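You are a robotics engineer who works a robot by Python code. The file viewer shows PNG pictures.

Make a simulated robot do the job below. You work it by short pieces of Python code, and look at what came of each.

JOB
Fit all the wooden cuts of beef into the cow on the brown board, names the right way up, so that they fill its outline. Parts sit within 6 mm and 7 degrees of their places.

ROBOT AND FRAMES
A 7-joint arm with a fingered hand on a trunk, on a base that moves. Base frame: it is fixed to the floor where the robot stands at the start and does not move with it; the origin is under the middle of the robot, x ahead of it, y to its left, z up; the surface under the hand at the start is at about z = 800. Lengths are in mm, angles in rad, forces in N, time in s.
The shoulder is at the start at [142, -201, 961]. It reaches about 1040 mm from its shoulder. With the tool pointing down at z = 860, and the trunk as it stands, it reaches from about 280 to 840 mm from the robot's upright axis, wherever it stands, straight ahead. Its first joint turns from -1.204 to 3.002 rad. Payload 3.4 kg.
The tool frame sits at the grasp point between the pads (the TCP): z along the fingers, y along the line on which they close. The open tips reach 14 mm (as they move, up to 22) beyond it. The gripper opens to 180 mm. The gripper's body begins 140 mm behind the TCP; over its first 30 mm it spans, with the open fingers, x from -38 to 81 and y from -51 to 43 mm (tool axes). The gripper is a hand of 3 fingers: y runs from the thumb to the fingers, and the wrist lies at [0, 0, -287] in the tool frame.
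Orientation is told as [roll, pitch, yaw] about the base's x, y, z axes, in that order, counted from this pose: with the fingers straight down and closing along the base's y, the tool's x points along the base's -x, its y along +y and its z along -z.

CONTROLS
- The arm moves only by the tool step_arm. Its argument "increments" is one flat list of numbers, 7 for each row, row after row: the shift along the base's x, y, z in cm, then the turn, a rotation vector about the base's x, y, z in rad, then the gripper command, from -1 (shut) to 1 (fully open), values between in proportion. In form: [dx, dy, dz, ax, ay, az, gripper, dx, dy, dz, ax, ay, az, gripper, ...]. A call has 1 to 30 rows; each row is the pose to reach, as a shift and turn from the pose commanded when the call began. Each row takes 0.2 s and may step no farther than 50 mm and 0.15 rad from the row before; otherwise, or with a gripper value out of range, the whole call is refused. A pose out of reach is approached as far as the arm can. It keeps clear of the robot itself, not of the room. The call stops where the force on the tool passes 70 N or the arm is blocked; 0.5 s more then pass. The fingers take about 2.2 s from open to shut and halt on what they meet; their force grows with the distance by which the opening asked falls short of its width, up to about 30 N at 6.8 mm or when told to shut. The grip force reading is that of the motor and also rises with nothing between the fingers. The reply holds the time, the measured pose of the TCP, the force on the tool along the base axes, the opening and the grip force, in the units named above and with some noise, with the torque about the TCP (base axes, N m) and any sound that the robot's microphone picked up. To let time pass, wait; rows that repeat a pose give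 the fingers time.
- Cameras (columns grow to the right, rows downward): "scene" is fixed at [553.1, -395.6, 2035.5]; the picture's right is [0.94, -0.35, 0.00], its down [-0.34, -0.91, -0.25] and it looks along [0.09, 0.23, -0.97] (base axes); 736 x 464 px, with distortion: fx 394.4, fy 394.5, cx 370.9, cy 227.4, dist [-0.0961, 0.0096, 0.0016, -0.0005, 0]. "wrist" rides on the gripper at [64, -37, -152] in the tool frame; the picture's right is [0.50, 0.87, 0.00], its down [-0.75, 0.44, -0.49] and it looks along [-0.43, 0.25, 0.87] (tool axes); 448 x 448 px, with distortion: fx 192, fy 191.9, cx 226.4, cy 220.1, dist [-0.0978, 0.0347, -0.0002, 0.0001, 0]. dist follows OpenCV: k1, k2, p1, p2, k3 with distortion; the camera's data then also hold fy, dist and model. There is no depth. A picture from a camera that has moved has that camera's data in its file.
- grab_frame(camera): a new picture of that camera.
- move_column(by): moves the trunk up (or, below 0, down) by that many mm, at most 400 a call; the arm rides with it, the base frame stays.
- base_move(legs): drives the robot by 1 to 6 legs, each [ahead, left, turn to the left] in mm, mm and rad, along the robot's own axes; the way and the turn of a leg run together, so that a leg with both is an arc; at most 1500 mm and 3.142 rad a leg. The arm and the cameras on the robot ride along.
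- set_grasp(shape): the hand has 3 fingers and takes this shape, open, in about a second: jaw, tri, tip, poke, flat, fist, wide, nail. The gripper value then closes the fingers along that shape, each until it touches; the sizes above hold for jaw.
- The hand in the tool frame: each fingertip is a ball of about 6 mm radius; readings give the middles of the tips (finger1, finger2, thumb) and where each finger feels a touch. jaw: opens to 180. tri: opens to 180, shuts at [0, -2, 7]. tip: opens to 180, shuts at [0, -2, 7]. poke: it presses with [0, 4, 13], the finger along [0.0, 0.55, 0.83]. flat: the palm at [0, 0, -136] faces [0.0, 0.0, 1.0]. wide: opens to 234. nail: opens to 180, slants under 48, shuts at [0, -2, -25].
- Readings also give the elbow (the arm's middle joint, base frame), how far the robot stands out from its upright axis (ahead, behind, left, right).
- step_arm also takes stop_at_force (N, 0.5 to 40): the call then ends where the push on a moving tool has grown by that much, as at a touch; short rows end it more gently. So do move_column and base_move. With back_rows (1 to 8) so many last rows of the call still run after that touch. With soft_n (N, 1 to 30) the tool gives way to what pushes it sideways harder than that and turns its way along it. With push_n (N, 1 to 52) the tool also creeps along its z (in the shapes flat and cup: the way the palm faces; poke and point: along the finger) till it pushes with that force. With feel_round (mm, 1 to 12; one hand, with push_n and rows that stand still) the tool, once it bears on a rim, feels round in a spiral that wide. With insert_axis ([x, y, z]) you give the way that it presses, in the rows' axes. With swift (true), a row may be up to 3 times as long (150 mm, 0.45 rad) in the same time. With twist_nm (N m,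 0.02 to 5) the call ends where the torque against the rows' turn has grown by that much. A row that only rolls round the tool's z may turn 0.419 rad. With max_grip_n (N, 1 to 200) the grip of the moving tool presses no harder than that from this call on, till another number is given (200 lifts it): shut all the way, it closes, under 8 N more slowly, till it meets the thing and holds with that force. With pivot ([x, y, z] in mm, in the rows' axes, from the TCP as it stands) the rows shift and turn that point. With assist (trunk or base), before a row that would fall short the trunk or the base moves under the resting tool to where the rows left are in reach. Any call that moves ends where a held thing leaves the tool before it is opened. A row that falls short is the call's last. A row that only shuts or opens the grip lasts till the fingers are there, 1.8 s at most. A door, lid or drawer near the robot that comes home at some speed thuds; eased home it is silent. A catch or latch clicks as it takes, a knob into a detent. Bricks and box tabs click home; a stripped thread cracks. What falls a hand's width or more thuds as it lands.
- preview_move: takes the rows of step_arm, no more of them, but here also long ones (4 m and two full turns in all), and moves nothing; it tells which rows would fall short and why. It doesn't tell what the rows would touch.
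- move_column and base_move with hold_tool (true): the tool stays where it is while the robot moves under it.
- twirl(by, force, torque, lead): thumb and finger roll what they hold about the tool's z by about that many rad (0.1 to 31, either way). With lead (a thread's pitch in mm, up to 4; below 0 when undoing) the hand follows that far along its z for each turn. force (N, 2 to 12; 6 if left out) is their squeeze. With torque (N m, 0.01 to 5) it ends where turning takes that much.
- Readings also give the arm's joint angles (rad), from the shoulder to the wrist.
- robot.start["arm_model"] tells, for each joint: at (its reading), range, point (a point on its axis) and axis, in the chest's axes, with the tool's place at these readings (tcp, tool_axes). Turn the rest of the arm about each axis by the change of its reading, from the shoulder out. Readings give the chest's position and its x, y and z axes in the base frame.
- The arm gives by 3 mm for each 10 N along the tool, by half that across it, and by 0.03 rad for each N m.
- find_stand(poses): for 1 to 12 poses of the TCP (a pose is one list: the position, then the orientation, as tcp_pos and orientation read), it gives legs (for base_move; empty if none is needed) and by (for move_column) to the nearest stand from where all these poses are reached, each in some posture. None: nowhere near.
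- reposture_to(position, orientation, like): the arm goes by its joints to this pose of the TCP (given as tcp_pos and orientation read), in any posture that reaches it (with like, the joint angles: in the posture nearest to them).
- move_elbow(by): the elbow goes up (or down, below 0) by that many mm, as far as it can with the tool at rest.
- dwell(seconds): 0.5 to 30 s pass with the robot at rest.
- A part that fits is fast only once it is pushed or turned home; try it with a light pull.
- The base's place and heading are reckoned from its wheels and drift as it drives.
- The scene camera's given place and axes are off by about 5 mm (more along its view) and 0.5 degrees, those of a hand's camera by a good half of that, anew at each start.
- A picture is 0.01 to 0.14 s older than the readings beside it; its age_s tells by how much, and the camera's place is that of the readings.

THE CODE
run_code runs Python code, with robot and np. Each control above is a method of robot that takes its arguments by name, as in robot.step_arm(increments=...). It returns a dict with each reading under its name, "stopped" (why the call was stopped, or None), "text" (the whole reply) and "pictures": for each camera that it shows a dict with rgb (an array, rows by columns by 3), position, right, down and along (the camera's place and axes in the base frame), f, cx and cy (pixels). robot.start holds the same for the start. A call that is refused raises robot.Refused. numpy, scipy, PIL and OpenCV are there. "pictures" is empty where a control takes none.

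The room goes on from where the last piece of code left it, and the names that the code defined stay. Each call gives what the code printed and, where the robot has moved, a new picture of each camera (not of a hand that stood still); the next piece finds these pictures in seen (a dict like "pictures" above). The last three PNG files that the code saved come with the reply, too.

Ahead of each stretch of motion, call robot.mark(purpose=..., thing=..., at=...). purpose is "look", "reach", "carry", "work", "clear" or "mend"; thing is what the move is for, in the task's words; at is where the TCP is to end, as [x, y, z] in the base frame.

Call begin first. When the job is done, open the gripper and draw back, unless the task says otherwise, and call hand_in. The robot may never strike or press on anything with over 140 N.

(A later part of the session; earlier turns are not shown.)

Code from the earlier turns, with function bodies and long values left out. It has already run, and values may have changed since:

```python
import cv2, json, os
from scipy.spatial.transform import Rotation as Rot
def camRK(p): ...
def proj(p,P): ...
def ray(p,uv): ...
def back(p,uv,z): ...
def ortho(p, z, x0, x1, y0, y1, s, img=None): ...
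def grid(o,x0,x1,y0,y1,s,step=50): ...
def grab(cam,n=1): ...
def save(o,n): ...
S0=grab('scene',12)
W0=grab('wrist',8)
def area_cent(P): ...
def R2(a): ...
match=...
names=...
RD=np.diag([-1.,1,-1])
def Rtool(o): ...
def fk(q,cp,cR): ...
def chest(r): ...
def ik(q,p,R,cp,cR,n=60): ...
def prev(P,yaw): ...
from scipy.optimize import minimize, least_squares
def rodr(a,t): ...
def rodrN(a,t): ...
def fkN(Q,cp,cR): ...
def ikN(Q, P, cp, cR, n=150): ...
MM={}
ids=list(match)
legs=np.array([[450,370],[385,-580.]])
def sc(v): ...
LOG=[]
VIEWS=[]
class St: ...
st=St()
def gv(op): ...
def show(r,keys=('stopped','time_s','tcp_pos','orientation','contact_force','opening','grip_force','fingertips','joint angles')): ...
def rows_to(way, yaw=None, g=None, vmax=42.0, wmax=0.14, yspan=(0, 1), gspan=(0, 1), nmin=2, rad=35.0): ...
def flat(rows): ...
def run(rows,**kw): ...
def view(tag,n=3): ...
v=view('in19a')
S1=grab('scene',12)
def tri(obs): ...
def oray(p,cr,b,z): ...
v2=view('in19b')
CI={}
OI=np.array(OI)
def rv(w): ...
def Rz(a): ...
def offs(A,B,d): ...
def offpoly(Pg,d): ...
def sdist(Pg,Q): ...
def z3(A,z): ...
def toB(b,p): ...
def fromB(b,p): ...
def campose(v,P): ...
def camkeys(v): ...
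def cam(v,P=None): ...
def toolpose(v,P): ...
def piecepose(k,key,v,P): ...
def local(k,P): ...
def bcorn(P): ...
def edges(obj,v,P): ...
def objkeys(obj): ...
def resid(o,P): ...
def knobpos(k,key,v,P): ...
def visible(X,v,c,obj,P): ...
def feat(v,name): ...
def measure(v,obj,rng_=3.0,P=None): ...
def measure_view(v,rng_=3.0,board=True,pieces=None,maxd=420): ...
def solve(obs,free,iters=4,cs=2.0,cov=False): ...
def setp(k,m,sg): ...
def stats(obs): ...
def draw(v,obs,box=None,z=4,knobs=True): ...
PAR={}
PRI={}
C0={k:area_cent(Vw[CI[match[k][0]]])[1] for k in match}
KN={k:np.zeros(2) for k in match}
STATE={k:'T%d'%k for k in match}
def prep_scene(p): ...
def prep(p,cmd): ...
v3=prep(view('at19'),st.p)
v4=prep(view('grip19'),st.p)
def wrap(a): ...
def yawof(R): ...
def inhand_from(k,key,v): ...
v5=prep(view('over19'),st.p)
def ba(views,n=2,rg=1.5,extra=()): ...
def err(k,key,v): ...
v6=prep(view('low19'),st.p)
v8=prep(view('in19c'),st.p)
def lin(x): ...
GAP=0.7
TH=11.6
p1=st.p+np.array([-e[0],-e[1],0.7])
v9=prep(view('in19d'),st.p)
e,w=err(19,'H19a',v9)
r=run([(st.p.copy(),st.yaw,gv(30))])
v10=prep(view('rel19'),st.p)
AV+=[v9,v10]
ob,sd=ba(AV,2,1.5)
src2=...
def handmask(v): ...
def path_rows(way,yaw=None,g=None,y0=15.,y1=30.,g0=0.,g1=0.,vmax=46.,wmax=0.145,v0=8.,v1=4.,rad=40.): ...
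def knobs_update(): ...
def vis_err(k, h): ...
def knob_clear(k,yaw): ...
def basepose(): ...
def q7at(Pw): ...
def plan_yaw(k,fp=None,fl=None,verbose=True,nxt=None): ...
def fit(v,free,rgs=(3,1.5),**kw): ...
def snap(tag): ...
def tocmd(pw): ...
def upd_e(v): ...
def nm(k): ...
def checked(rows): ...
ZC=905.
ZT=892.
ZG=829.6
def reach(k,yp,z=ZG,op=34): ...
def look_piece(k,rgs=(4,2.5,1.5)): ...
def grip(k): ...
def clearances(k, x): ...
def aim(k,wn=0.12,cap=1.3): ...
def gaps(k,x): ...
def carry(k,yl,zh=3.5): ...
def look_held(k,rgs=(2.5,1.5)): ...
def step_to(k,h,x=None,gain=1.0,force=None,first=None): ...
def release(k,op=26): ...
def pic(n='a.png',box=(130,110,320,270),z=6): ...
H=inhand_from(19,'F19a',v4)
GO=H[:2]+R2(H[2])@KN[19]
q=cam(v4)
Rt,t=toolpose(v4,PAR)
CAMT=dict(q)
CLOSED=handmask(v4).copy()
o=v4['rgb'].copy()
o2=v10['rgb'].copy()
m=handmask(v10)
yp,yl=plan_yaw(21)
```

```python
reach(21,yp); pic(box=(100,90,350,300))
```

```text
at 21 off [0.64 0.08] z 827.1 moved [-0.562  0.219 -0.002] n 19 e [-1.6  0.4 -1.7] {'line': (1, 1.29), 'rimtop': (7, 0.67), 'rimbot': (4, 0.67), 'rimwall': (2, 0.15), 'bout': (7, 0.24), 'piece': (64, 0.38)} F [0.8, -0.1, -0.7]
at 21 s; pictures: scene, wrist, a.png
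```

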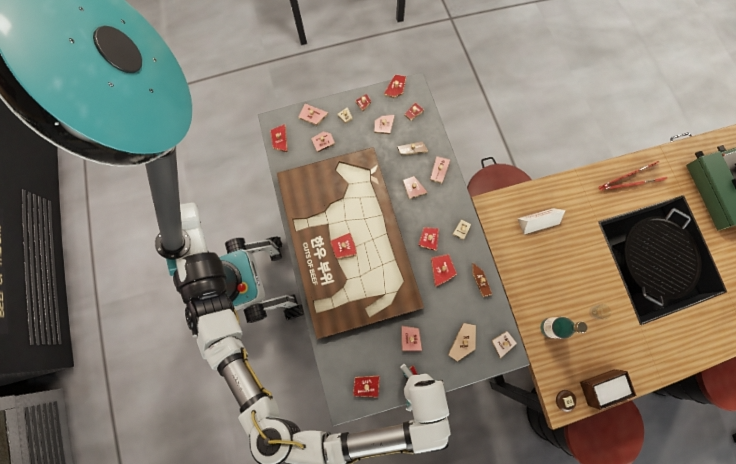

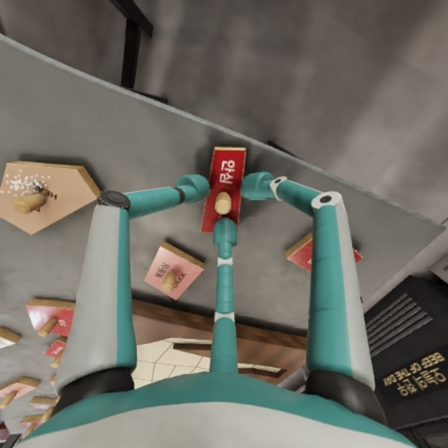

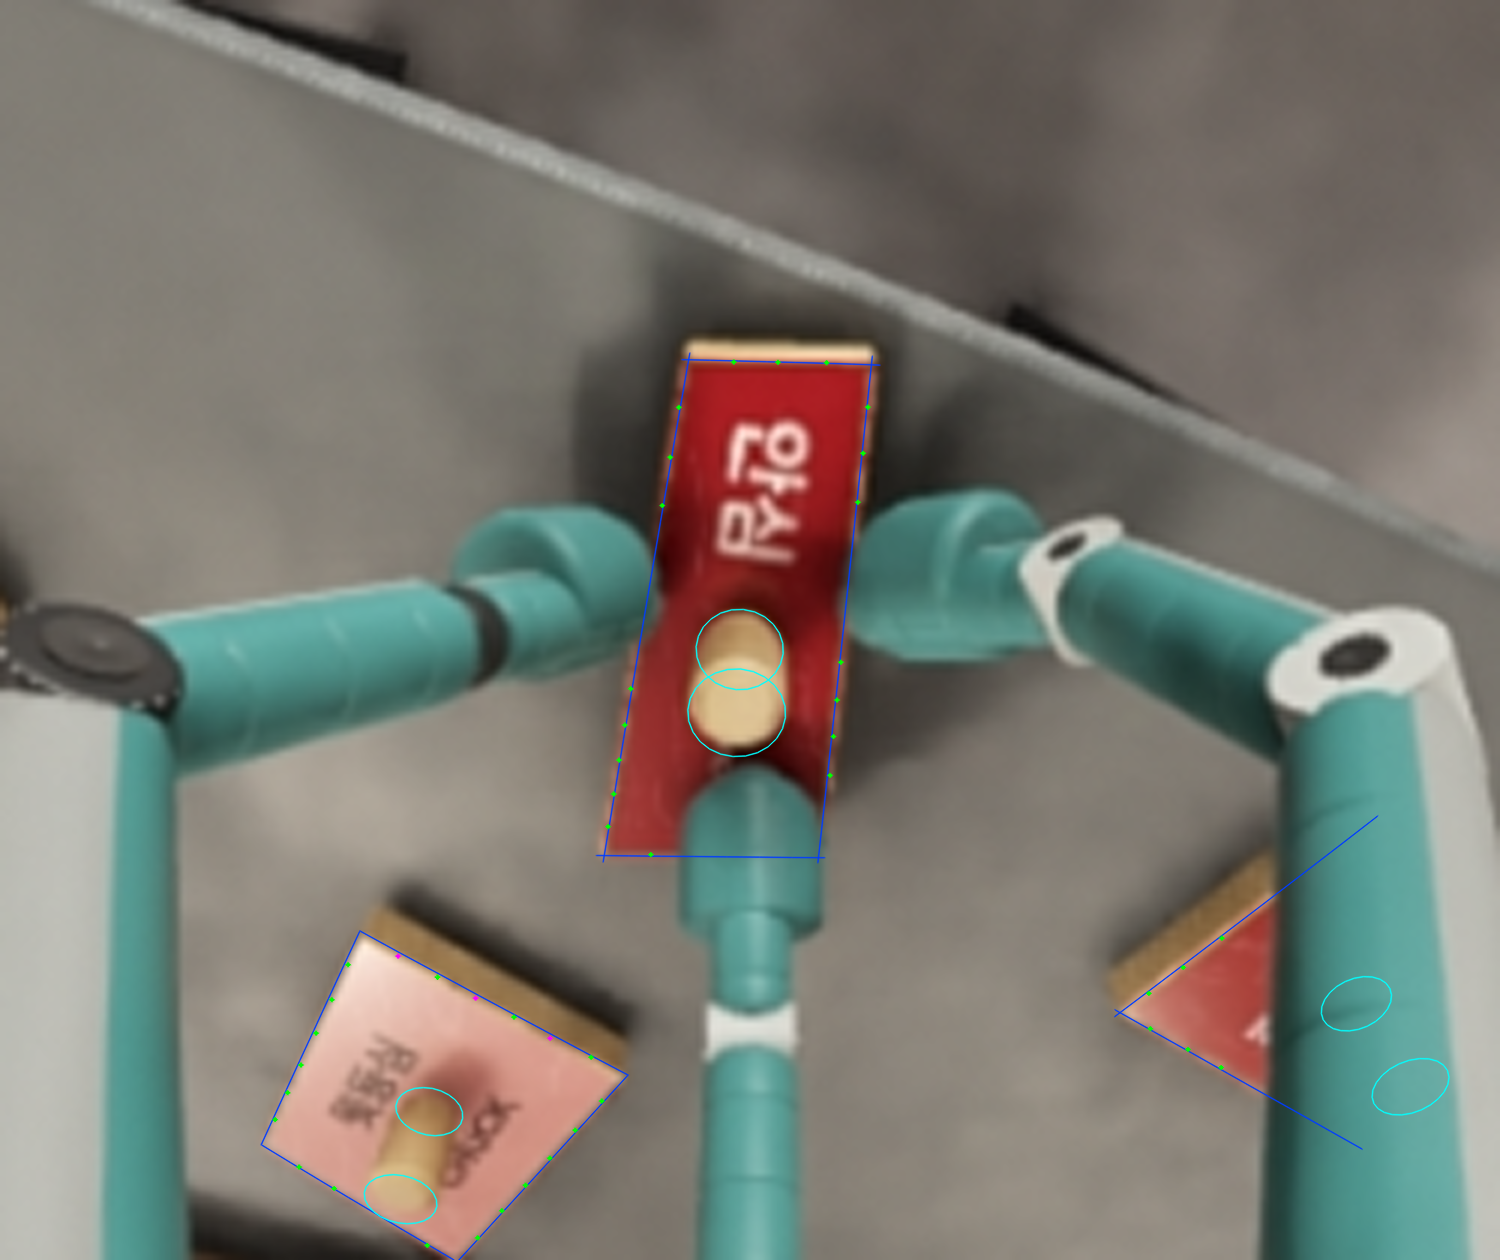

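```python
def fit(v,free,rgs=(3,1.5),**kw):
    for rg in rgs:
        ob=measure_view(v,rg,**kw)
        oth=[k for k in dict.fromkeys(o['obj'][2] for o in ob if o['obj'][0]=='piece') if k not in free and k[0]=='T']
        keep={k:(PAR[k].copy(),PRI[k]) for k in oth}
        for k in oth: PRI[k]=(PAR[k].copy(),np.array([.8,.8,.012]))
        solve(ob,[v['C']]+list(free)+oth,3)
        for k in oth: PAR[k],PRI[k]=keep[k]
    v['st']=stats(ob); return ob
def redo_at(k):
    v=st.v; key=STATE[k]; ob=fit(v,[key],(2,1.5)); upd_e(v); st.ob=ob
    T=PAR[key]; Rt,t=toolpose(v,PAR); d=T[:2]+R2(T[2])@KN[k]-(t[:2]+Rt[:2,:2]@GO); st.d=np.r_[d,ZG-t[2]]; print(st.d,v['st'],v['tcps'],PAR[v['C']])
AV=[S0,S1,W0,v,v2,v3,v4,v5,v6,v10,st.v]
ob,sd=ba(AV,2,1.5); knobs_update()
for k in ['zf','zr','zt','zp','dr','dpr','dpl','wb','rb','M','T21','P19']: print(k,PAR[k],sd[k])
H=inhand_from(19,'F19a',v4); GO=H[:2]+R2(H[2])@KN[19]; print(GO)
redo_at(21)
grip(21); pic()
```

```text
{'line': (562, 0.03), 'rimtop': (161, 0.14), 'rimbot': (331, 0.17), 'bout': (316, 0.22), 'piece': (602, 0.09), 'rimwall': (207, 0.15)}
zf [814.4891] [0.5813]
zr [824.6961] [0.5798]
zt [809.3658] [0.5716]
zp [825.9643] [0.5833]
dr [0.1947] [0.094]
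dpr [1.124] [0.0958]
dpl [0.6749] [0.1667]
wb [ 0.0011 -0.1791] [0.0746 0.093 ]
rb [0.1508] [0.0325]
M [ 0.0017  0.0012  0.0003  2.1804  1.22   -0.2369] [0.0006 0.0012 0.0018 0.5627 0.5265 0.7246]
T21 [ 611.8691 -580.1137   -2.9363] [1.1264 1.1777 0.0023]
P19 [ 550.2002 -127.86      0.0171] [0.1954 0.164  0.0069]
[ 0.132  -0.9327]
[0.6609 0.074  1.8039] {'line': (2, 0.51), 'rimtop': (7, 0.28), 'rimbot': (4, 0.5), 'rimwall': (3, 0.15), 'bout': (7, 0.13), 'piece': (63, 0.12)} [[ 611.623  -578.6244  828.4038]
 [ 610.4    -581.5     828.    ]
 [ 612.205  -581.562   828.8429]] [ 0.0001  0.0008  0.0008 -0.5674 -0.1367 -0.6429]
 grip 21 op 11.1 14.6 knob [0.51 2.1 ] H [  1.055   3.047   1.97  -20.3     0.      0.002] turned -0.032 n 14 F [0.5, -0.1, 1.0]
at 22 s; pictures: scene, wrist, a.png
```

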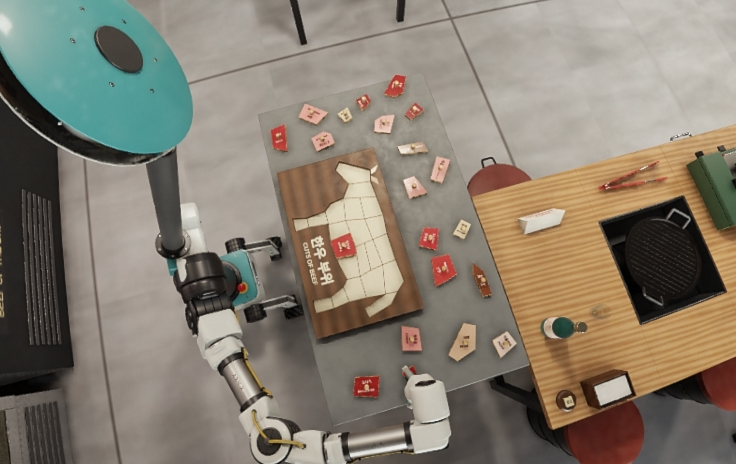

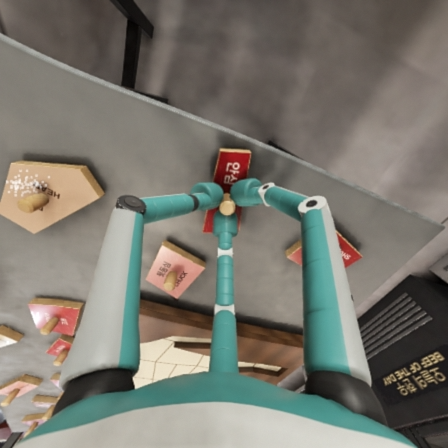

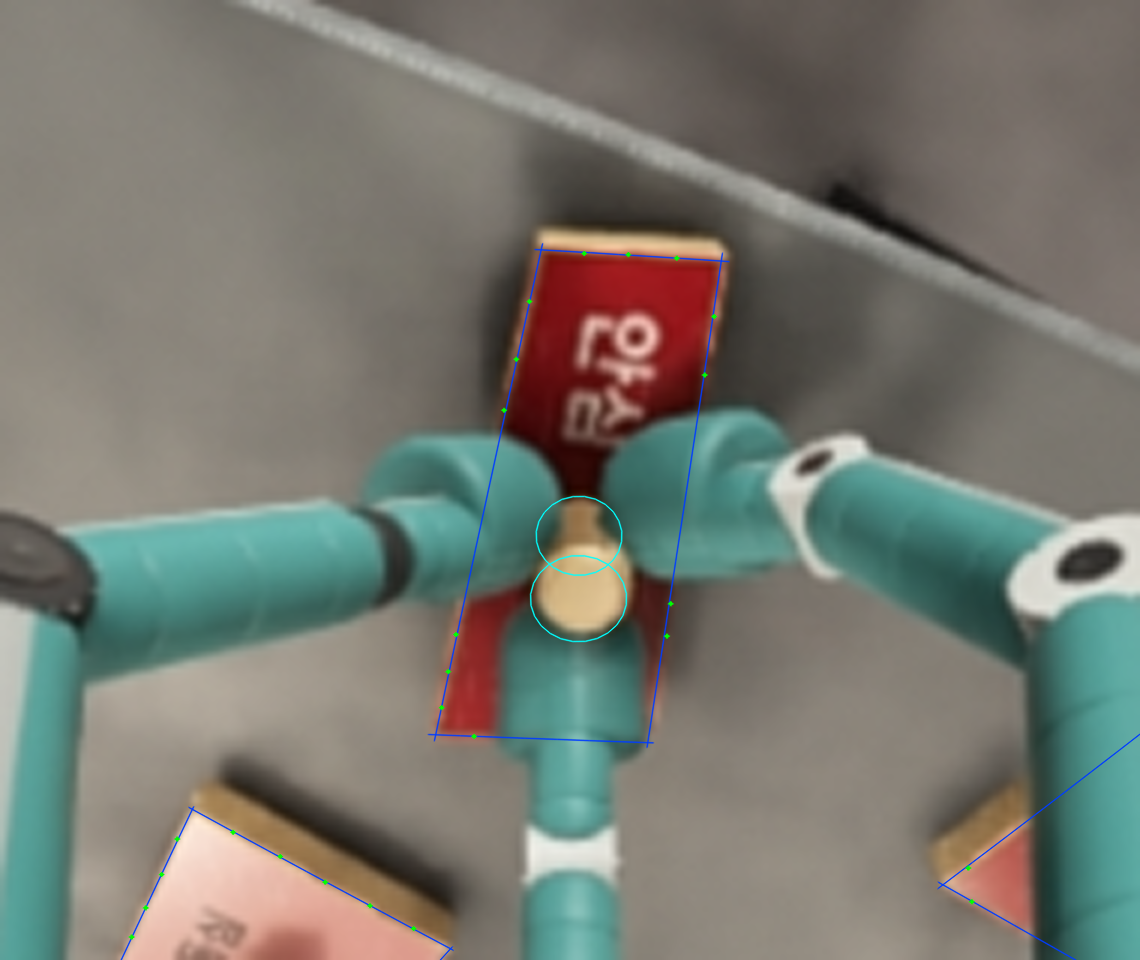

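```python
print(st.r['fingertips'],st.r.get('touch'))
GO=np.array([0.2,0.3]); AV.append(st.v)
carry(21,yl); pic(box=(60,40,390,320),z=5)
```

```text
[[9.8, 6.1, 6.5], [-10.3, 6.1, 5.8], [-1.0, -7.5, 6.3]] [[7.3, 5.5, 7.6], [-6.1, 4.2, 6.4], [0.3, -3.7, 5.6]]
 held 21 x [ 0.925 -0.882 -0.013] aim [0. 0. 0.] h 16.15 tilt [0.008 0.004] gaps {} dH [ 0.027  0.113 -0.011 -0.329 -0.002  0.002] n 15 e [0.2 0.1 0.8] F [0.2, -0.1, -0.1]
<string>:223: RuntimeWarning: invalid value encountered in cast
at 28 s; pictures: scene, wrist, a.png
```

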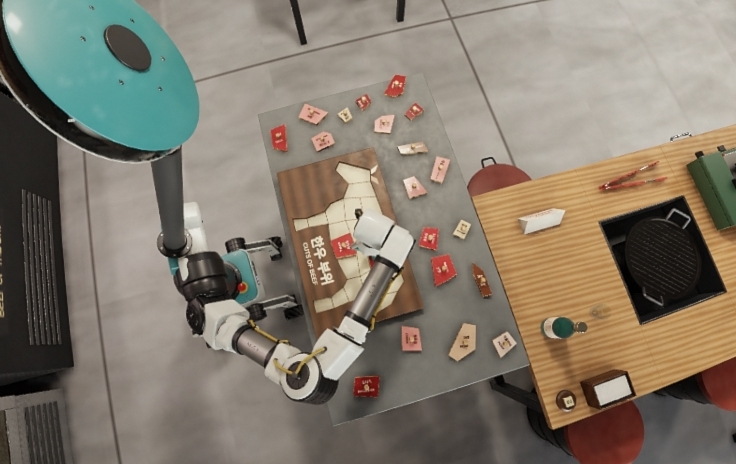

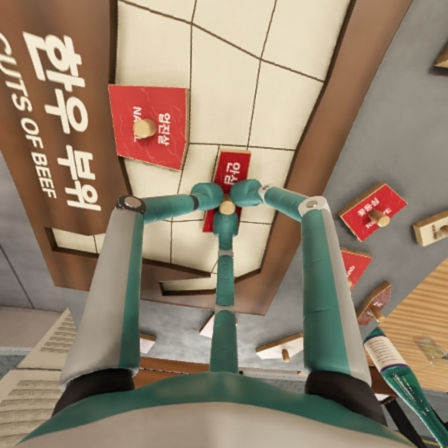

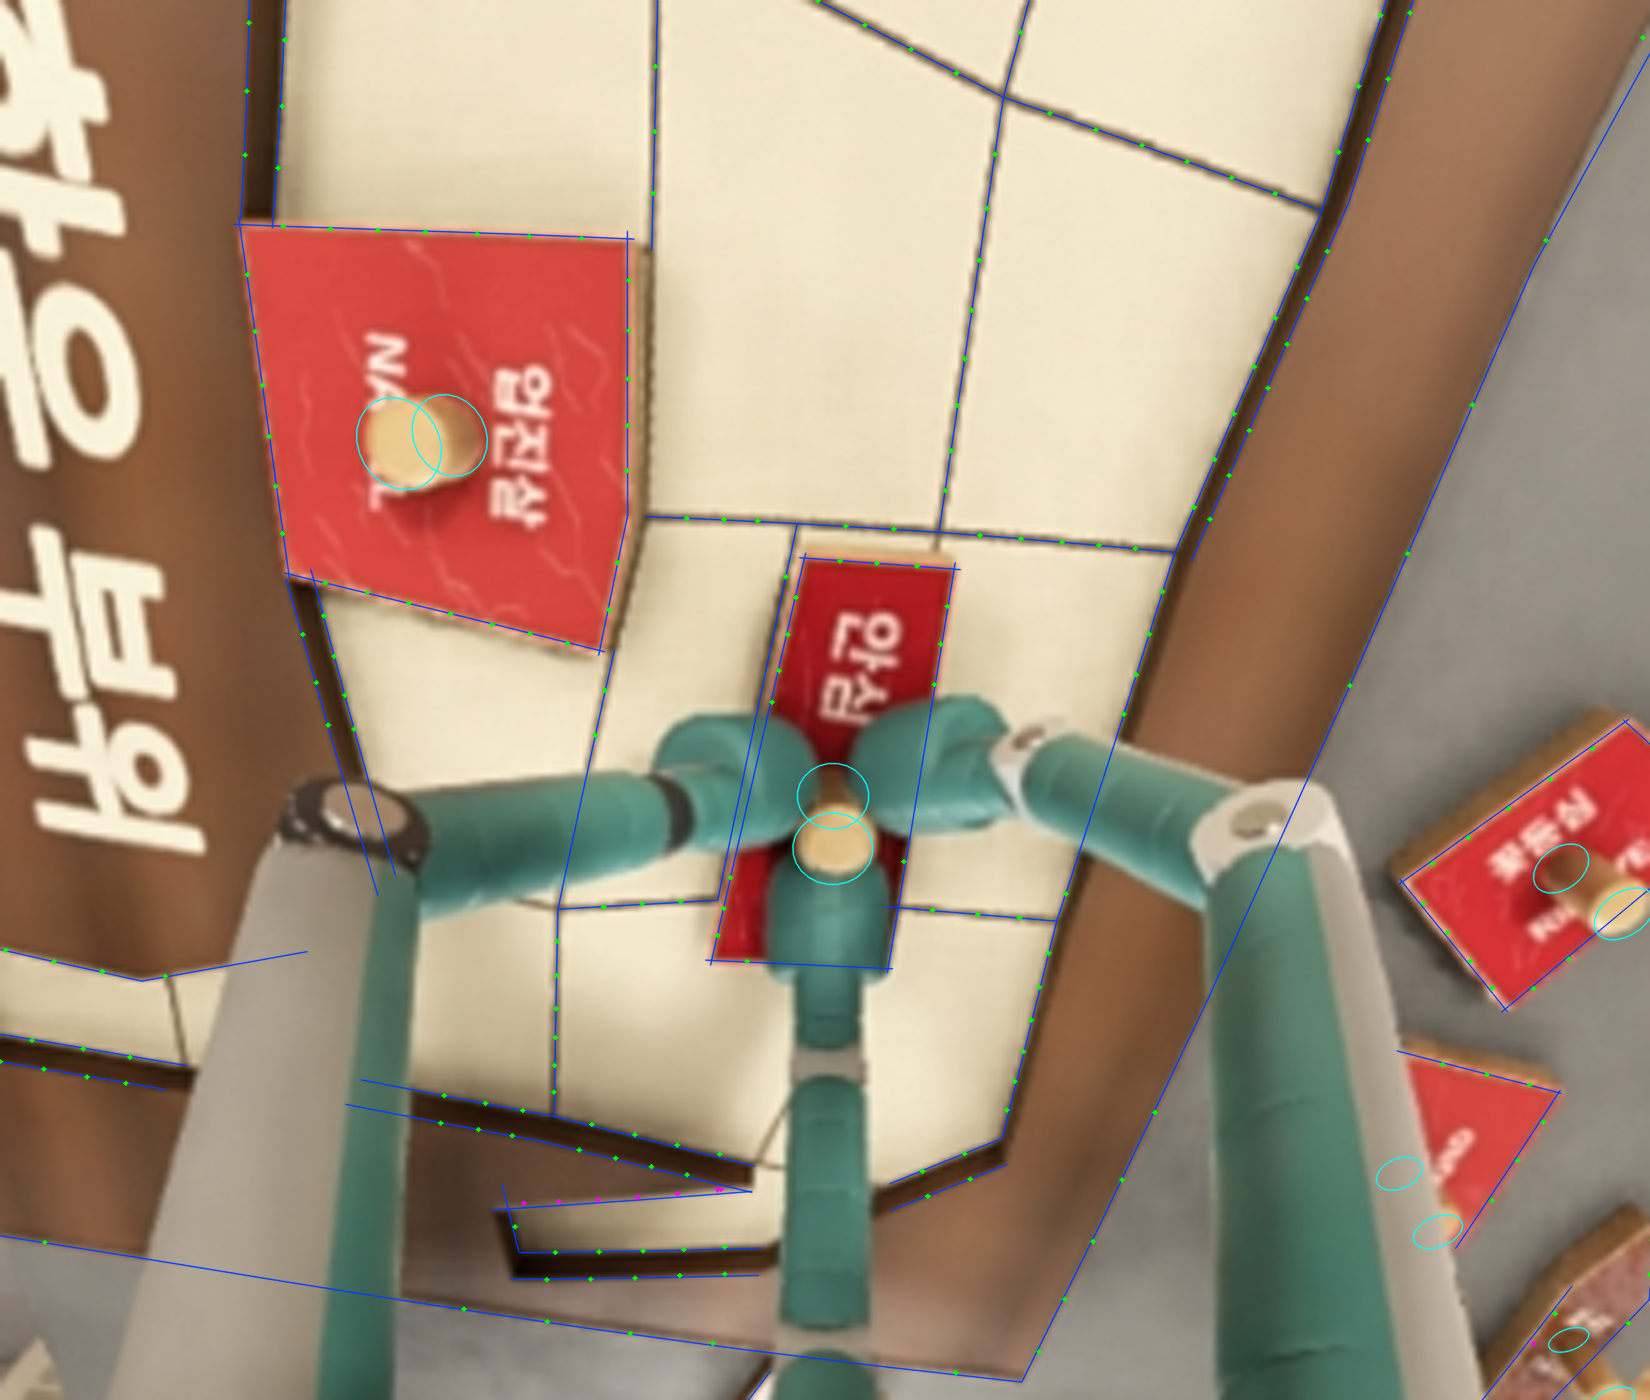

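```python
import warnings; warnings.filterwarnings('ignore')
AV.append(st.v)
def refine(n=1,show_=('zf','zr','zt','zp','dr','dpr','dpl','wb','M')):
    ob,sd=ba(AV,n,1.5); knobs_update(); print({k:PAR[k].round(4 if k=='M' else 2).tolist() for k in show_}); return ob,sd
def reheld(k):
    e,w=err(k,STATE[k],st.v); st.x=np.r_[e[:2],w[2]]; st.h=e[2]-PAR['zp'][0]; upd_e(st.v); print(st.x,st.h,gaps(k,st.x))
ob,sd=refine(2); reheld(21); print(PAR['P19']-np.r_[C0[19],0])
step_to(21,0.6,force=4); pic()
```

```text
{'line': (621, 0.04), 'rimtop': (181, 0.15), 'rimbot': (386, 0.17), 'bout': (346, 0.2), 'piece': (750, 0.11), 'rimwall': (249, 0.17)}
{'zf': [814.3], 'zr': [824.47], 'zt': [809.5], 'zp': [826.12], 'dr': [0.22], 'dpr': [1.16], 'dpl': [0.78], 'wb': [-0.02, -0.21], 'M': [0.0016, 0.0015, 0.0009, 2.1744, 1.2574, -0.3217]}
[ 0.9314 -0.898  -0.0135] 15.821097854954473 {}
[-0.2809  0.8378  0.0132]
 held 21 x [-0.222  1.677  0.003] aim [0. 0. 0.] h 1.84 tilt [0.01  0.003] gaps {} dH [ 0.058 -0.02  -0.012 -0.219 -0.002  0.004] n 15 e [0.1 1.7 1.8] F [0.1, -0.1, -1.0]
at 29 s; pictures: scene, wrist, a.png
```

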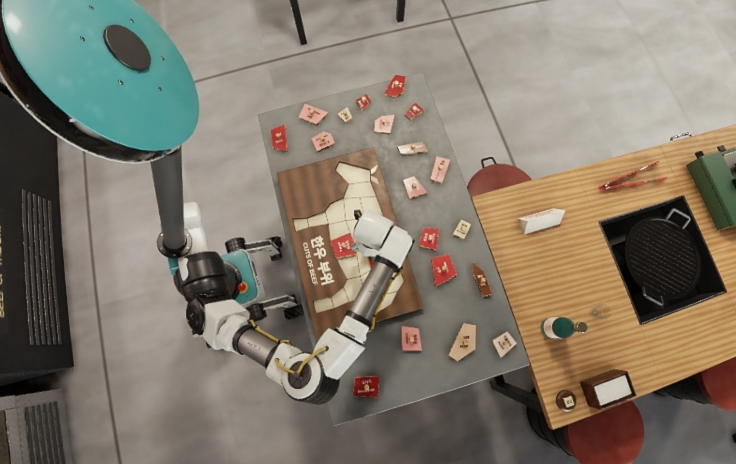

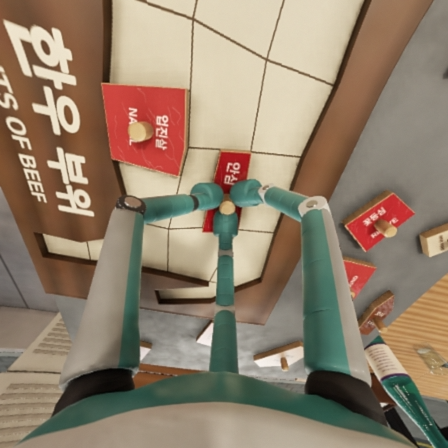

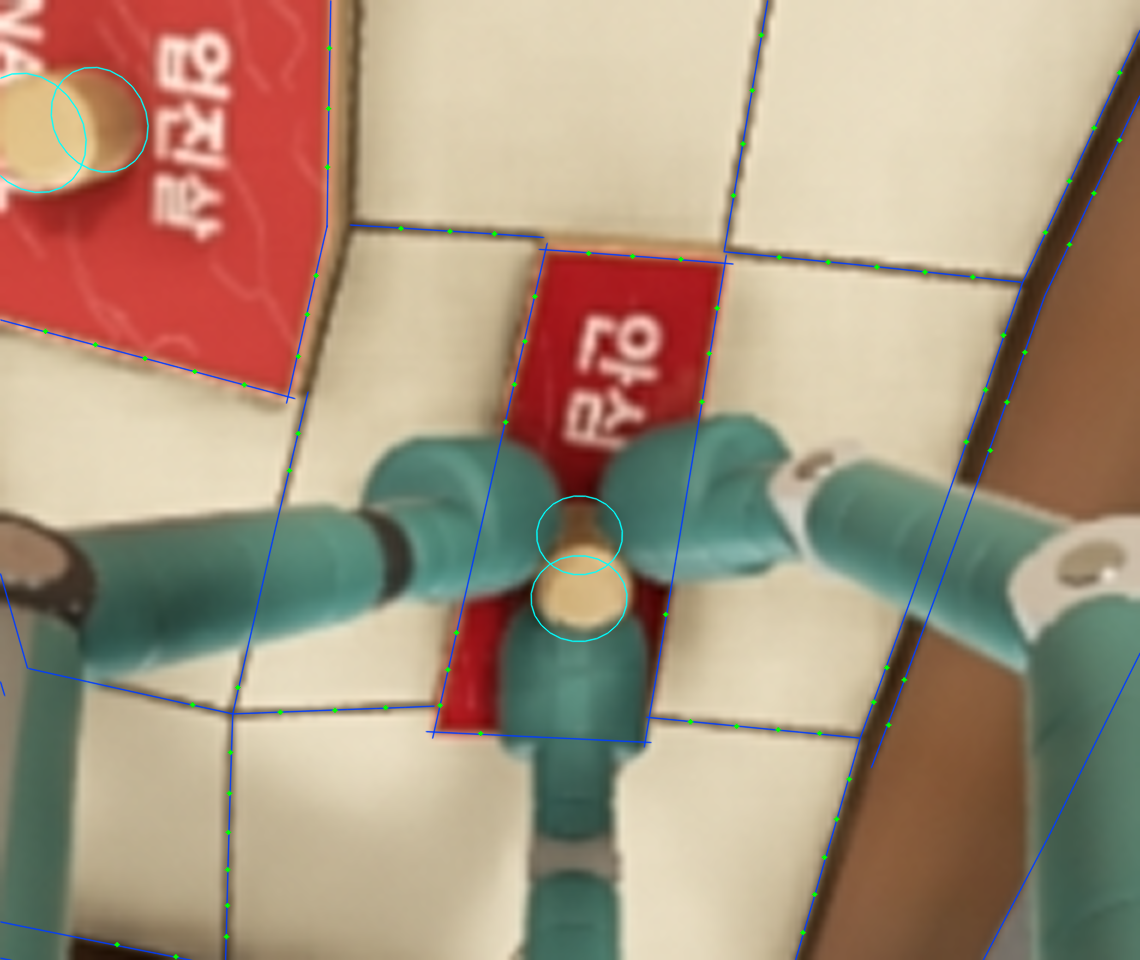

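```python
prevq=None
for x in VIEWS:
    rr=x['r']; Rt,t=toolpose(x,PAR); q=np.array(rr['joint angles']); p,R,pts,ax=fk(q,*chest(rr))
    print('%-7s'%x['tag'],'t',rr['time_s'],'e',(t-x['cmd']).round(1),'tcp-cmd',(x['tcps'][1]-x['cmd']).round(1),'fk-cmd',(p-x['cmd']+[4.3,-4.4,-3.4]).round(1),'dq',None if prevq is None else np.round((q-prevq)*1000).astype(int),rr['chest position'],'rot',Rot.from_matrix(Rt).as_euler('xyz')[:2].round(4)); prevq=q
print(np.cross(ax,p-pts).round())
print(st.r['text'])
```

```text
start   t 0.0 e [1.3 0.3 0. ] tcp-cmd [0. 0. 0.] fk-cmd [ 0.7  0.7 -1.1] dq None [127.0, -4.6, 966.9] rot [-0.0009  0.0006]
in19a   t 3.1 e [-0.4  0.1  0.4] tcp-cmd [-1.1  0.6 -0.6] fk-cmd [-0.9  0.7  1.1] dq [   0 -206 -206   83 -258 -158  -56] [127.2, -5.5, 968.1] rot [0.0005 0.0014]
in19b   t 4.5 e [-0.7  1.4  0.6] tcp-cmd [-2.1  0.6  1.2] fk-cmd [-0.5  1.   1.6] dq [  77 -119 -171  100 -147  -93   37] [127.3, -5.7, 968.0] rot [0.0002 0.0017]
at19    t 6.7 e [-0.3  0.7  1.6] tcp-cmd [-1.2  1.3  2.6] fk-cmd [-0.   0.5  3. ] dq [ 26 -33 -90  38 -55 -59  12] [127.2, -5.7, 968.0] rot [-0.0001  0.002 ]
grip19  t 8.5 e [0.2 0.  0.9] tcp-cmd [-0.7 -1.2  1.6] fk-cmd [ 0.6 -0.2  2. ] dq [ 2  0 -4  5 -2 -4  2] [127.3, -5.8, 968.0] rot [-0.0001  0.002 ]
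over19  t 12.3 e [-1.4  0.9  0.5] tcp-cmd [-2.5  1.3  0.4] fk-cmd [-1.3  1.   0.2] dq [-1077   480  1178  -115   255  -185 -1133] [128.3, -3.8, 966.9] rot [ 0.0006 -0.0043]
low19   t 13.2 e [-0.4  0.   1.2] tcp-cmd [-0.1  0.2  1. ] fk-cmd [-0.8  0.  -0. ] dq [-16   2 -14   6 -14 -22   0] [128.2, -3.8, 966.9] rot [ 0.0015 -0.005 ]
in19    t 14.4 e [-0.5 -0.7  2.2] tcp-cmd [-0.5 -1.6  2.4] fk-cmd [-1.2 -0.5  2. ] dq [-10  -4 -10  19 -14 -27   9] [127.9, -3.7, 967.0] rot [ 0.0004 -0.0051]
in19c   t 15.0 e [-0.6 -1.3  1.8] tcp-cmd [-0.5 -1.3  2.1] fk-cmd [-0.4 -1.3  2. ] dq [ 0  4  0 -2  0 -1  1] [127.8, -3.9, 967.0] rot [ 0.0004 -0.0045]
in19d   t 15.4 e [-0.8 -0.6  1.3] tcp-cmd [-2.1 -0.4  1.2] fk-cmd [-0.1 -0.3  1.1] dq [-18   0  14  -2  -7   5  16] [128.0, -3.9, 968.8] rot [ 0.0012 -0.0043]
rel19   t 16.7 e [-0.2 -0.2  0.8] tcp-cmd [-1.1 -0.7  1.1] fk-cmd [0.2 0.2 0.1] dq [-2  0  0  0  0 -2  2] [128.2, -3.8, 968.7] rot [ 0.0011 -0.0052]
at21    t 20.5 e [-1.   0.8 -1.3] tcp-cmd [-1.8  0.1 -0.8] fk-cmd [-0.7  1.1  0.5] dq [  74 -524 -253 -700 -341  314 -649] [127.2, -6.0, 969.2] rot [ 0.0008 -0.0005]
grip21  t 22.1 e [-0.6  1.1 -0.8] tcp-cmd [-1.5  1.4 -0.1] fk-cmd [-0.5  1.   1.7] dq [ 1  6  0 -7  4  4 -4] [127.3, -6.0, 969.1] rot [ 0.0003 -0.0006]
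held21  t 27.8 e [0.3 0.1 0.6] tcp-cmd [-0.4  0.6  1.1] fk-cmd [ 0.8 -0.5  0.6] dq [ -242   439   425   447   211  -115 -2079] [130.2, -4.2, 965.0] rot [-0.0045  0.002 ]
held21  t 29.5 e [0.1 1.7 1.8] tcp-cmd [0.3 1.8 1.2] fk-cmd [0.4 1.9 1.4] dq [-16  -1  -8  21 -10 -28  -5] [130.1, -4.2, 965.0] rot [-0.0049  0.0029]
[[ 106.    0.  476.]
 [ -19.  293.  -16.]
 [  61.  285.  339.]
 [-344.  126. -166.]
 [-191.  214.   66.]
 [-212. -194.   -0.]
 [  -0.   -0.   -0.]]
time_s: 29.5
tcp_pos: [624.8, -180.1, 848.0]
orientation: [-0.004, 0.003, -1.958]
contact_force: [0.1, -0.1, -1.0]
torque: [0.01, 0.02, 0.01]
opening: 11.1
grip_force: 14.9
shape: jaw
fingertips: [[9.0, 5.6, 5.8], [-9.0, 6.4, 5.5], [-1.0, -7.5, 6.3]]
touch: [[5.8, 5.0, 5.3], [-7.0, 3.9, 6.5], [-0.2, -4.9, 6.1]]
joint angles: [-0.433, 2.388, 1.03, 1.644, -1.08, 1.524, -2.016]
elbow: [380.3, -443.4, 1140.5]
joints allow a turn about the tool's z of: [5.061, -1.047]
trunk travel left (down, up): [-75.0, 467.0]
robot x, y, heading: [1.7, -4.2, 0.0]
stands out: [718.0, 255.0, 235.0, 535.0]
chest position: [130.1, -4.2, 965.0]
chest axes: [[0.9069, 0.0018, -0.4213], [0.0, 1.0, 0.0043], [0.4214, -0.0039, 0.9069]]
at 29 s; pictures: none, as the robot has not moved
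```

```python
r=robot.dwell(seconds=1.0); st.r=r; show(r); look_held(21)
```

```text
{'stopped': None, 'time_s': 30.5, 'tcp_pos': [624.9, -180.2, 848.0], 'orientation': [-0.004, 0.003, -1.958], 'contact_force': [0.1, -0.8, -0.6], 'opening': 11.1, 'grip_force': 15.1, 'fingertips': [[9.0, 5.6, 5.8], [-9.0, 6.4, 5.5], [-1.0, -7.5, 6.3]], 'joint angles': [-0.433, 2.388, 1.03, 1.642, -1.08, 1.524, -2.018]}
 held 21 x [-0.06   1.318  0.003] aim [0. 0. 0.] h 1.74 tilt [0.011 0.002] gaps {} dH [ 0.067 -0.03  -0.012 -0.199 -0.002  0.004] n 15 e [0.2 1.4 1.6] F [0.1, -0.8, -0.6]
at 30 s; pictures: scene, wrist
```

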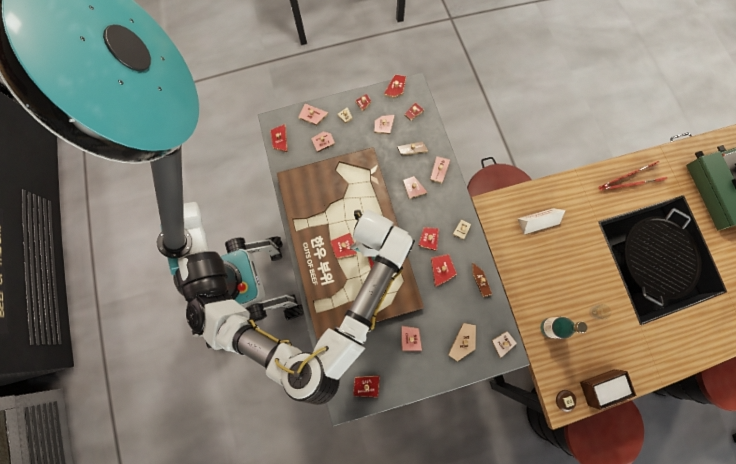

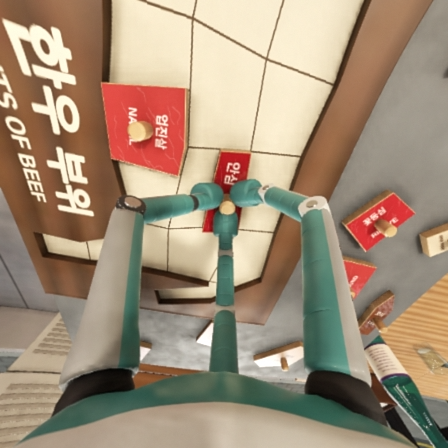

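```python
step_to(21,0.7,gain=0.85); show(st.r)
```

```text
held 21 x [-0.284 -0.171  0.002] aim [0. 0. 0.] h 1.23 tilt [0.011 0.003] gaps {} dH [ 0.076 -0.029 -0.013 -0.199 -0.002  0.003] n 15 e [-0.   1.   2.2] F [0.0, -1.1, -0.6]
{'stopped': None, 'time_s': 31.0, 'tcp_pos': [623.3, -182.3, 848.3], 'orientation': [-0.004, 0.003, -1.958], 'contact_force': [0.0, -1.1, -0.6], 'opening': 11.1, 'grip_force': 15.5, 'fingertips': [[9.0, 5.6, 5.8], [-9.0, 6.4, 5.5], [-1.0, -7.5, 6.3]], 'joint angles': [-0.433, 2.384, 1.028, 1.644, -1.082, 1.524, -2.019]}
at 31 s; pictures: scene, wrist
```

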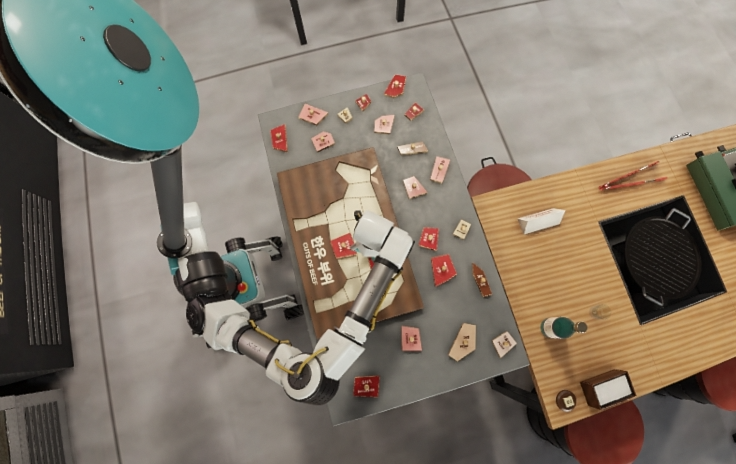

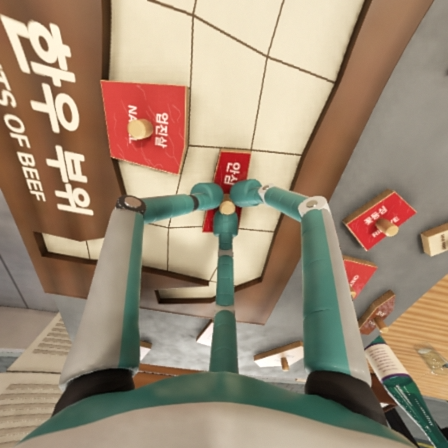

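```python
def release(k,op=26):
    p=st.p+[0,0,-np.clip(st.h-0.2,0,1.5)]; rows=[(p,st.yaw,st.g)] if st.h>0.6 else []
    if not rows: p=st.p.copy()
    robot.mark(purpose='clear',thing=nm(k),at=[float(st.p[0]),float(st.p[1]),ZT])
    r=run(rows+[(p,st.yaw,gv(op))]); key='P%d'%k; setp(key,[*(C0[k]+st.x[:2]),st.x[2]],[.8,.8,.03]); STATE[k]=key
    v=snap('rel%d'%k); ob=fit(v,[key],(2.5,1.5)); upd_e(v); st.v=v; st.ob=ob; x=PAR[key]-np.r_[C0[k],0]
    print(' placed',k,x.round(3),'gaps',gaps(k,x),v['st'],'e',st.e.round(1),'t',r['time_s']); PRI[key]=(PAR[key].copy(),np.array([1,1,.03])); return v
release(21); pic(); AV.append(st.v)
# table legs from the wrist views
save(cv2.resize(VIEWS[11]['rgb'][0:200,60:420]*1.4,None,fx=4,fy=4),'b.png')
```

```text
placed 21 [ 0.151 -0.491  0.   ] gaps {} {'line': (55, 0.06), 'rimtop': (9, 1.11), 'rimbot': (55, 0.14), 'rimwall': (49, 0.15), 'bout': (20, 0.16), 'piece': (77, 0.07)} e [0.4 0.6 1.4] t 32.3
at 32 s; pictures: scene, wrist, a.png, b.png
```

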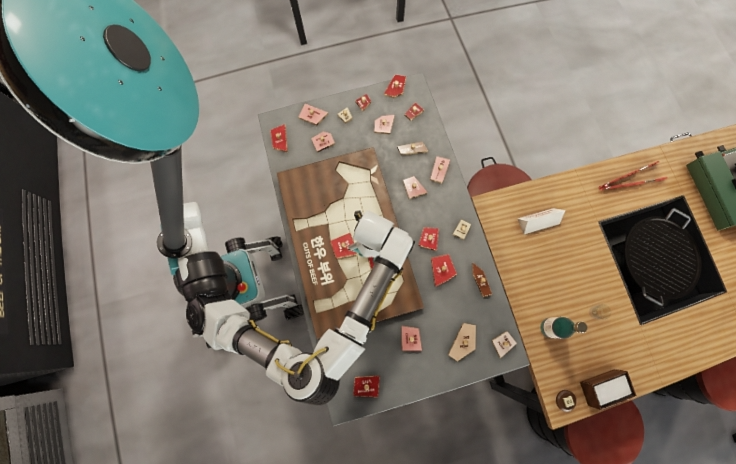

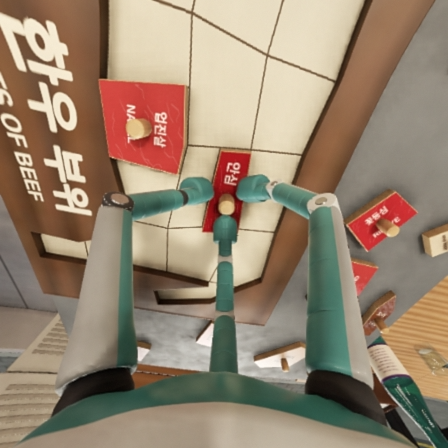

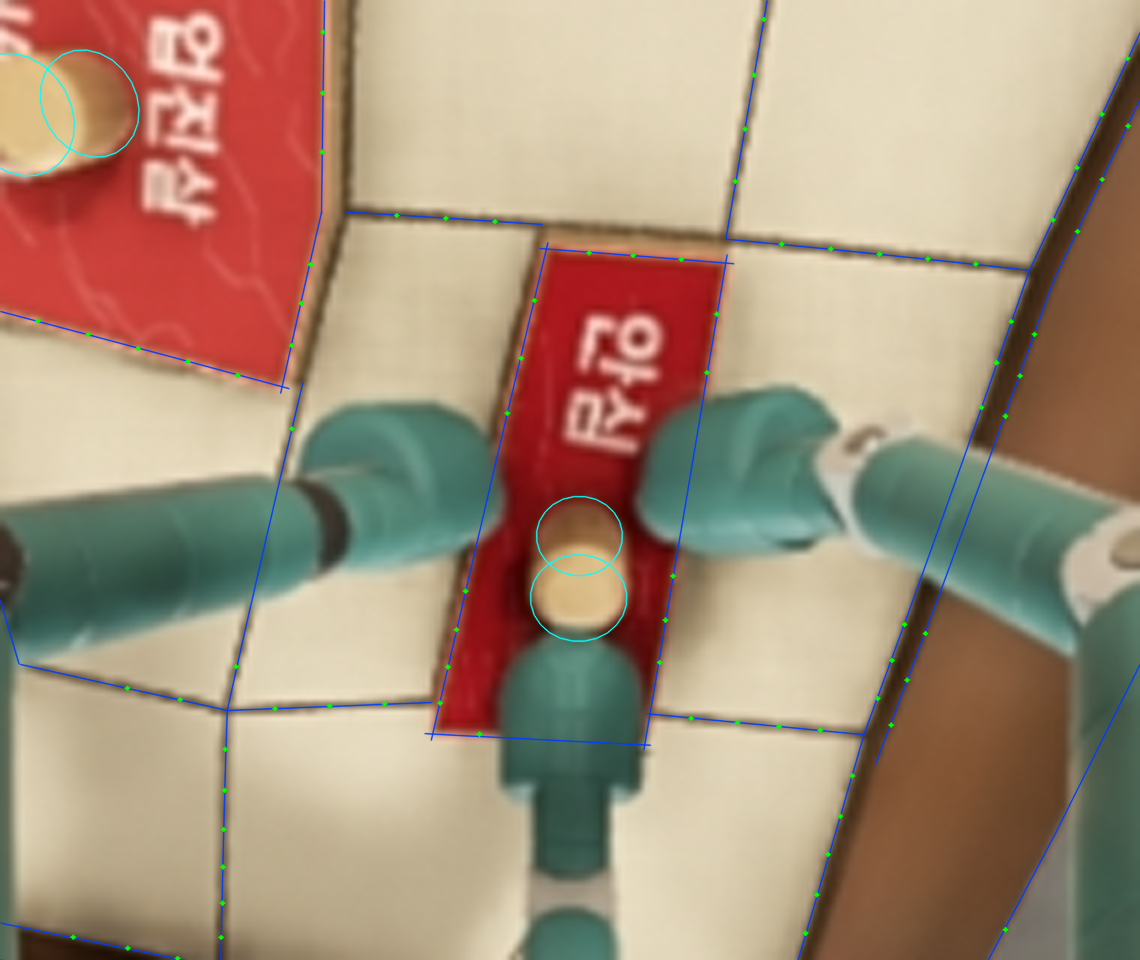

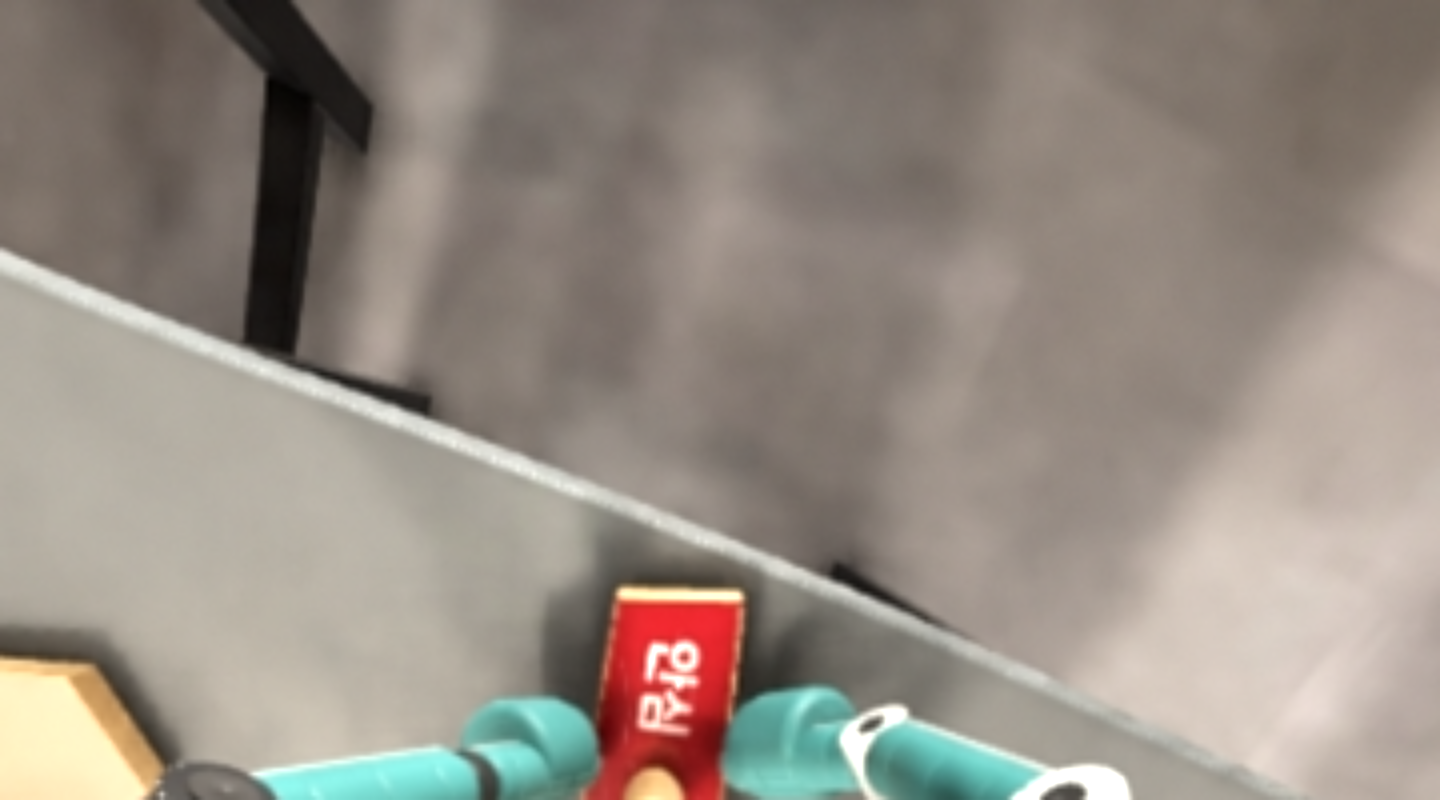

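```python
print('legs',back(cam(VIEWS[11]),[(268.7,142.5),(167,100)],0).round(),back(cam(W0),[(314,197),(316,193),(195,107)],0).round())
qs=cam(S1); print('cabinet floor edge',back(qs,[(73,365),(58,160),(62,392),(75,460)],0).round())
print('table corners',back(qs,[(258,114),(334,425),(424,73),(529,364)],798).round())
print('bottle',back(qs,[(551,327)],750).round(),back(qs,[(580,327)],980).round())
picks=np.array([PAR['T%d'%k][:2] for k in ids]); plc=np.array([C0[k] for k in ids])
def stand_scores(group,bxs,bys,ths,xmax=440,legc=60):
    out=[]; j=[ids.index(k) for k in group]
    for bx in bxs:
      for by in bys:
        for th in ths:
            R=R2(np.radians(th)); b=np.array([bx,by]); lr=(legs-b)@R
            dd=np.hypot(np.maximum(np.abs(lr[:,0])-262,0),np.maximum(np.abs(lr[:,1])-235,0))
            cs=np.array([[260,215],[260,-215]])@R.T+b
            if dd.min()<legc or bx>160+0.075*by or (cs[:,0]-0.075*cs[:,1]).max()>xmax: continue
            m=np.minimum(MM['A']((picks[j]-b)@R),MM['A']((plc[j]-b)@R)); out.append((m.min()+0.05*m.mean(),(bx,by,th),m.round(2),cs.round()))
    out.sort(key=lambda x:-x[0]); return out
for grp,xm in (([18,17,15,10,12,14],440),([18,17,15,10,12,14],415),([18,17,15,12,14,16],440),([18,17,15,12,14,16,10],440)):
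    for o in stand_scores(grp,range(0,161,10),range(-340,101,20),range(10,66,5),xm)[:2]: print(grp,o[1:3],o[3].tolist())
```

```text
legs [[ 399. -592.    0.]
 [ 903. -632.    0.]] [[ 463.  400.    0.]
 [ 433.  392.    0.]
 [ 382. -559.    0.]]
cabinet floor edge [[-1003.   -59.     0.]
 [ -910.  1147.     0.]
 [-1094.  -175.     0.]
 [-1098.  -521.     0.]]
table corners [[ 418.  435.  798.]
 [ 348. -618.  798.]
 [1035.  386.  798.]
 [ 957. -661.  798.]]
bottle [[1088. -593.  750.]] [[1067. -587.  980.]]
[18, 17, 15, 10, 12, 14] ((90, -240, 50), array([0.26, 0.24, 0.2 , 0.21, 0.44, 0.21])) [[92.0, 97.0], [422.0, -179.0]]
[18, 17, 15, 10, 12, 14] ((80, -180, 45), array([0.23, 0.26, 0.2 , 0.2 , 0.44, 0.25])) [[112.0, 156.0], [416.0, -148.0]]
[18, 17, 15, 10, 12, 14] ((70, -220, 50), array([0.27, 0.27, 0.19, 0.2 , 0.44, 0.26])) [[72.0, 117.0], [402.0, -159.0]]
[18, 17, 15, 10, 12, 14] ((70, -260, 55), array([0.3 , 0.22, 0.17, 0.2 , 0.43, 0.26])) [[43.0, 76.0], [395.0, -170.0]]
[18, 17, 15, 12, 14, 16] ((50, -220, 45), array([0.21, 0.18, 0.28, 0.44, 0.32, 0.19])) [[82.0, 116.0], [386.0, -188.0]]
[18, 17, 15, 12, 14, 16] ((20, -320, 55), array([0.21, 0.19, 0.3 , 0.43, 0.38, 0.18])) [[-7.0, 16.0], [345.0, -230.0]]
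[18, 17, 15, 12, 14, 16, 10] ((80, -140, 40), array([0.17, 0.24, 0.22, 0.44, 0.27, 0.16, 0.17])) [[141.0, 192.0], [417.0, -138.0]]
[18, 17, 15, 12, 14, 16, 10] ((90, -160, 40), array([0.22, 0.2 , 0.24, 0.44, 0.23, 0.16, 0.15])) [[151.0, 172.0], [427.0, -158.0]]
at 32 s; pictures: none, as the robot has not moved
```

```python
def lift(z=ZT,yaw=None,g=None):
    r=run(path_rows([[st.p[0],st.p[1],z]],yaw=yaw,g=g,y0=22,y1=0,g0=22,v0=12,v1=14)); return r
def drive(bx,by,th,**kw):
    x,y,h=basepose(); b=PAR[st.B]; tw=fromB(b,np.array([bx,by,0.]))[:2]; dth=np.radians(th)-b[2]-h
    d=R2(-h)@(tw-[x,y]); a=R2(-dth/2)@d/np.sinc(dth/2/np.pi); print('leg',a.round(),round(dth,3))
    r=robot.base_move(legs=[[float(a[0]),float(a[1]),float(dth)]],**kw); st.r=r; LOG.append({k:v for k,v in r.items() if k!='pictures'})
    print(r['stopped'],r['robot x, y, heading'],r['tcp_pos'],r['orientation'],r['time_s'],r['contact_force'])
    st.p=np.array(r['tcp_pos'],float); st.yaw+=wrap(r['orientation'][2]-st.yaw); st.e=np.zeros(3)
    nb='B%d'%sum(k[0]=='B' for k in PAR); setp(nb,b,[12,12,.025]); st.B=nb; return r
def locate(rgs=(9,5,3,1.5)):
    v=snap('stand'); 
    for rg in rgs:
        ob=measure_view(v,rg); solve(ob,[v['C'],st.B],4,cs=2+rg*2)
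    ob=fit(v,[st.B],(1.5,)); upd_e(v); st.v=v; st.ob=ob; print('drift',PAR[st.B],v['st'],PAR[v['C']]); return v
lift()
robot.mark(purpose='reach',thing=nm(10),at=[943.,10.,ZG])
r=drive(70,-200,47); print(r['text'])
locate(); pic(box=(0,0,448,400),z=3.5)
```

```text
leg [ -16. -213.] 0.82
None [67.4, -190.9, 0.787] [635.1, 122.4, 894.4] [-0.003, 0.004, -1.164] 35.9 [0.2, 0.5, 0.0]
time_s: 35.9
tcp_pos: [635.1, 122.4, 894.4]
orientation: [-0.003, 0.004, -1.164]
contact_force: [0.2, 0.5, 0.0]
torque: [-0.02, 0.0, -0.03]
opening: 27.2
grip_force: 0.1
shape: jaw
fingertips: [[17.2, 9.0, 7.2], [-17.4, 9.7, 7.2], [-0.3, -19.1, 7.3]]
joint angles: [-0.407, 2.407, 1.07, 1.578, -1.047, 1.607, -2.04]
elbow: [643.9, -233.0, 1157.4]
trunk travel left (down, up): [-76.0, 466.0]
robot x, y, heading: [67.4, -190.9, 0.787]
stands out: [716.0, 282.0, 269.0, 529.0]
chest position: [162.4, -107.7, 968.4]
chest axes: [[0.637, 0.6493, -0.4154], [-0.7123, 0.7018, 0.0047], [0.2946, 0.2929, 0.9096]]
drift [-0.9462  2.8124  0.0098] {'line': (34, 0.11), 'rimtop': (17, 0.58), 'rimbot': (26, 0.18), 'rimwall': (16, 0.4), 'bout': (18, 0.32), 'piece': (87, 0.21)} [ 0.0006  0.004   0.     -0.0053  0.0158 -0.3953]
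at 36 s; pictures: scene, wrist, a.png
```

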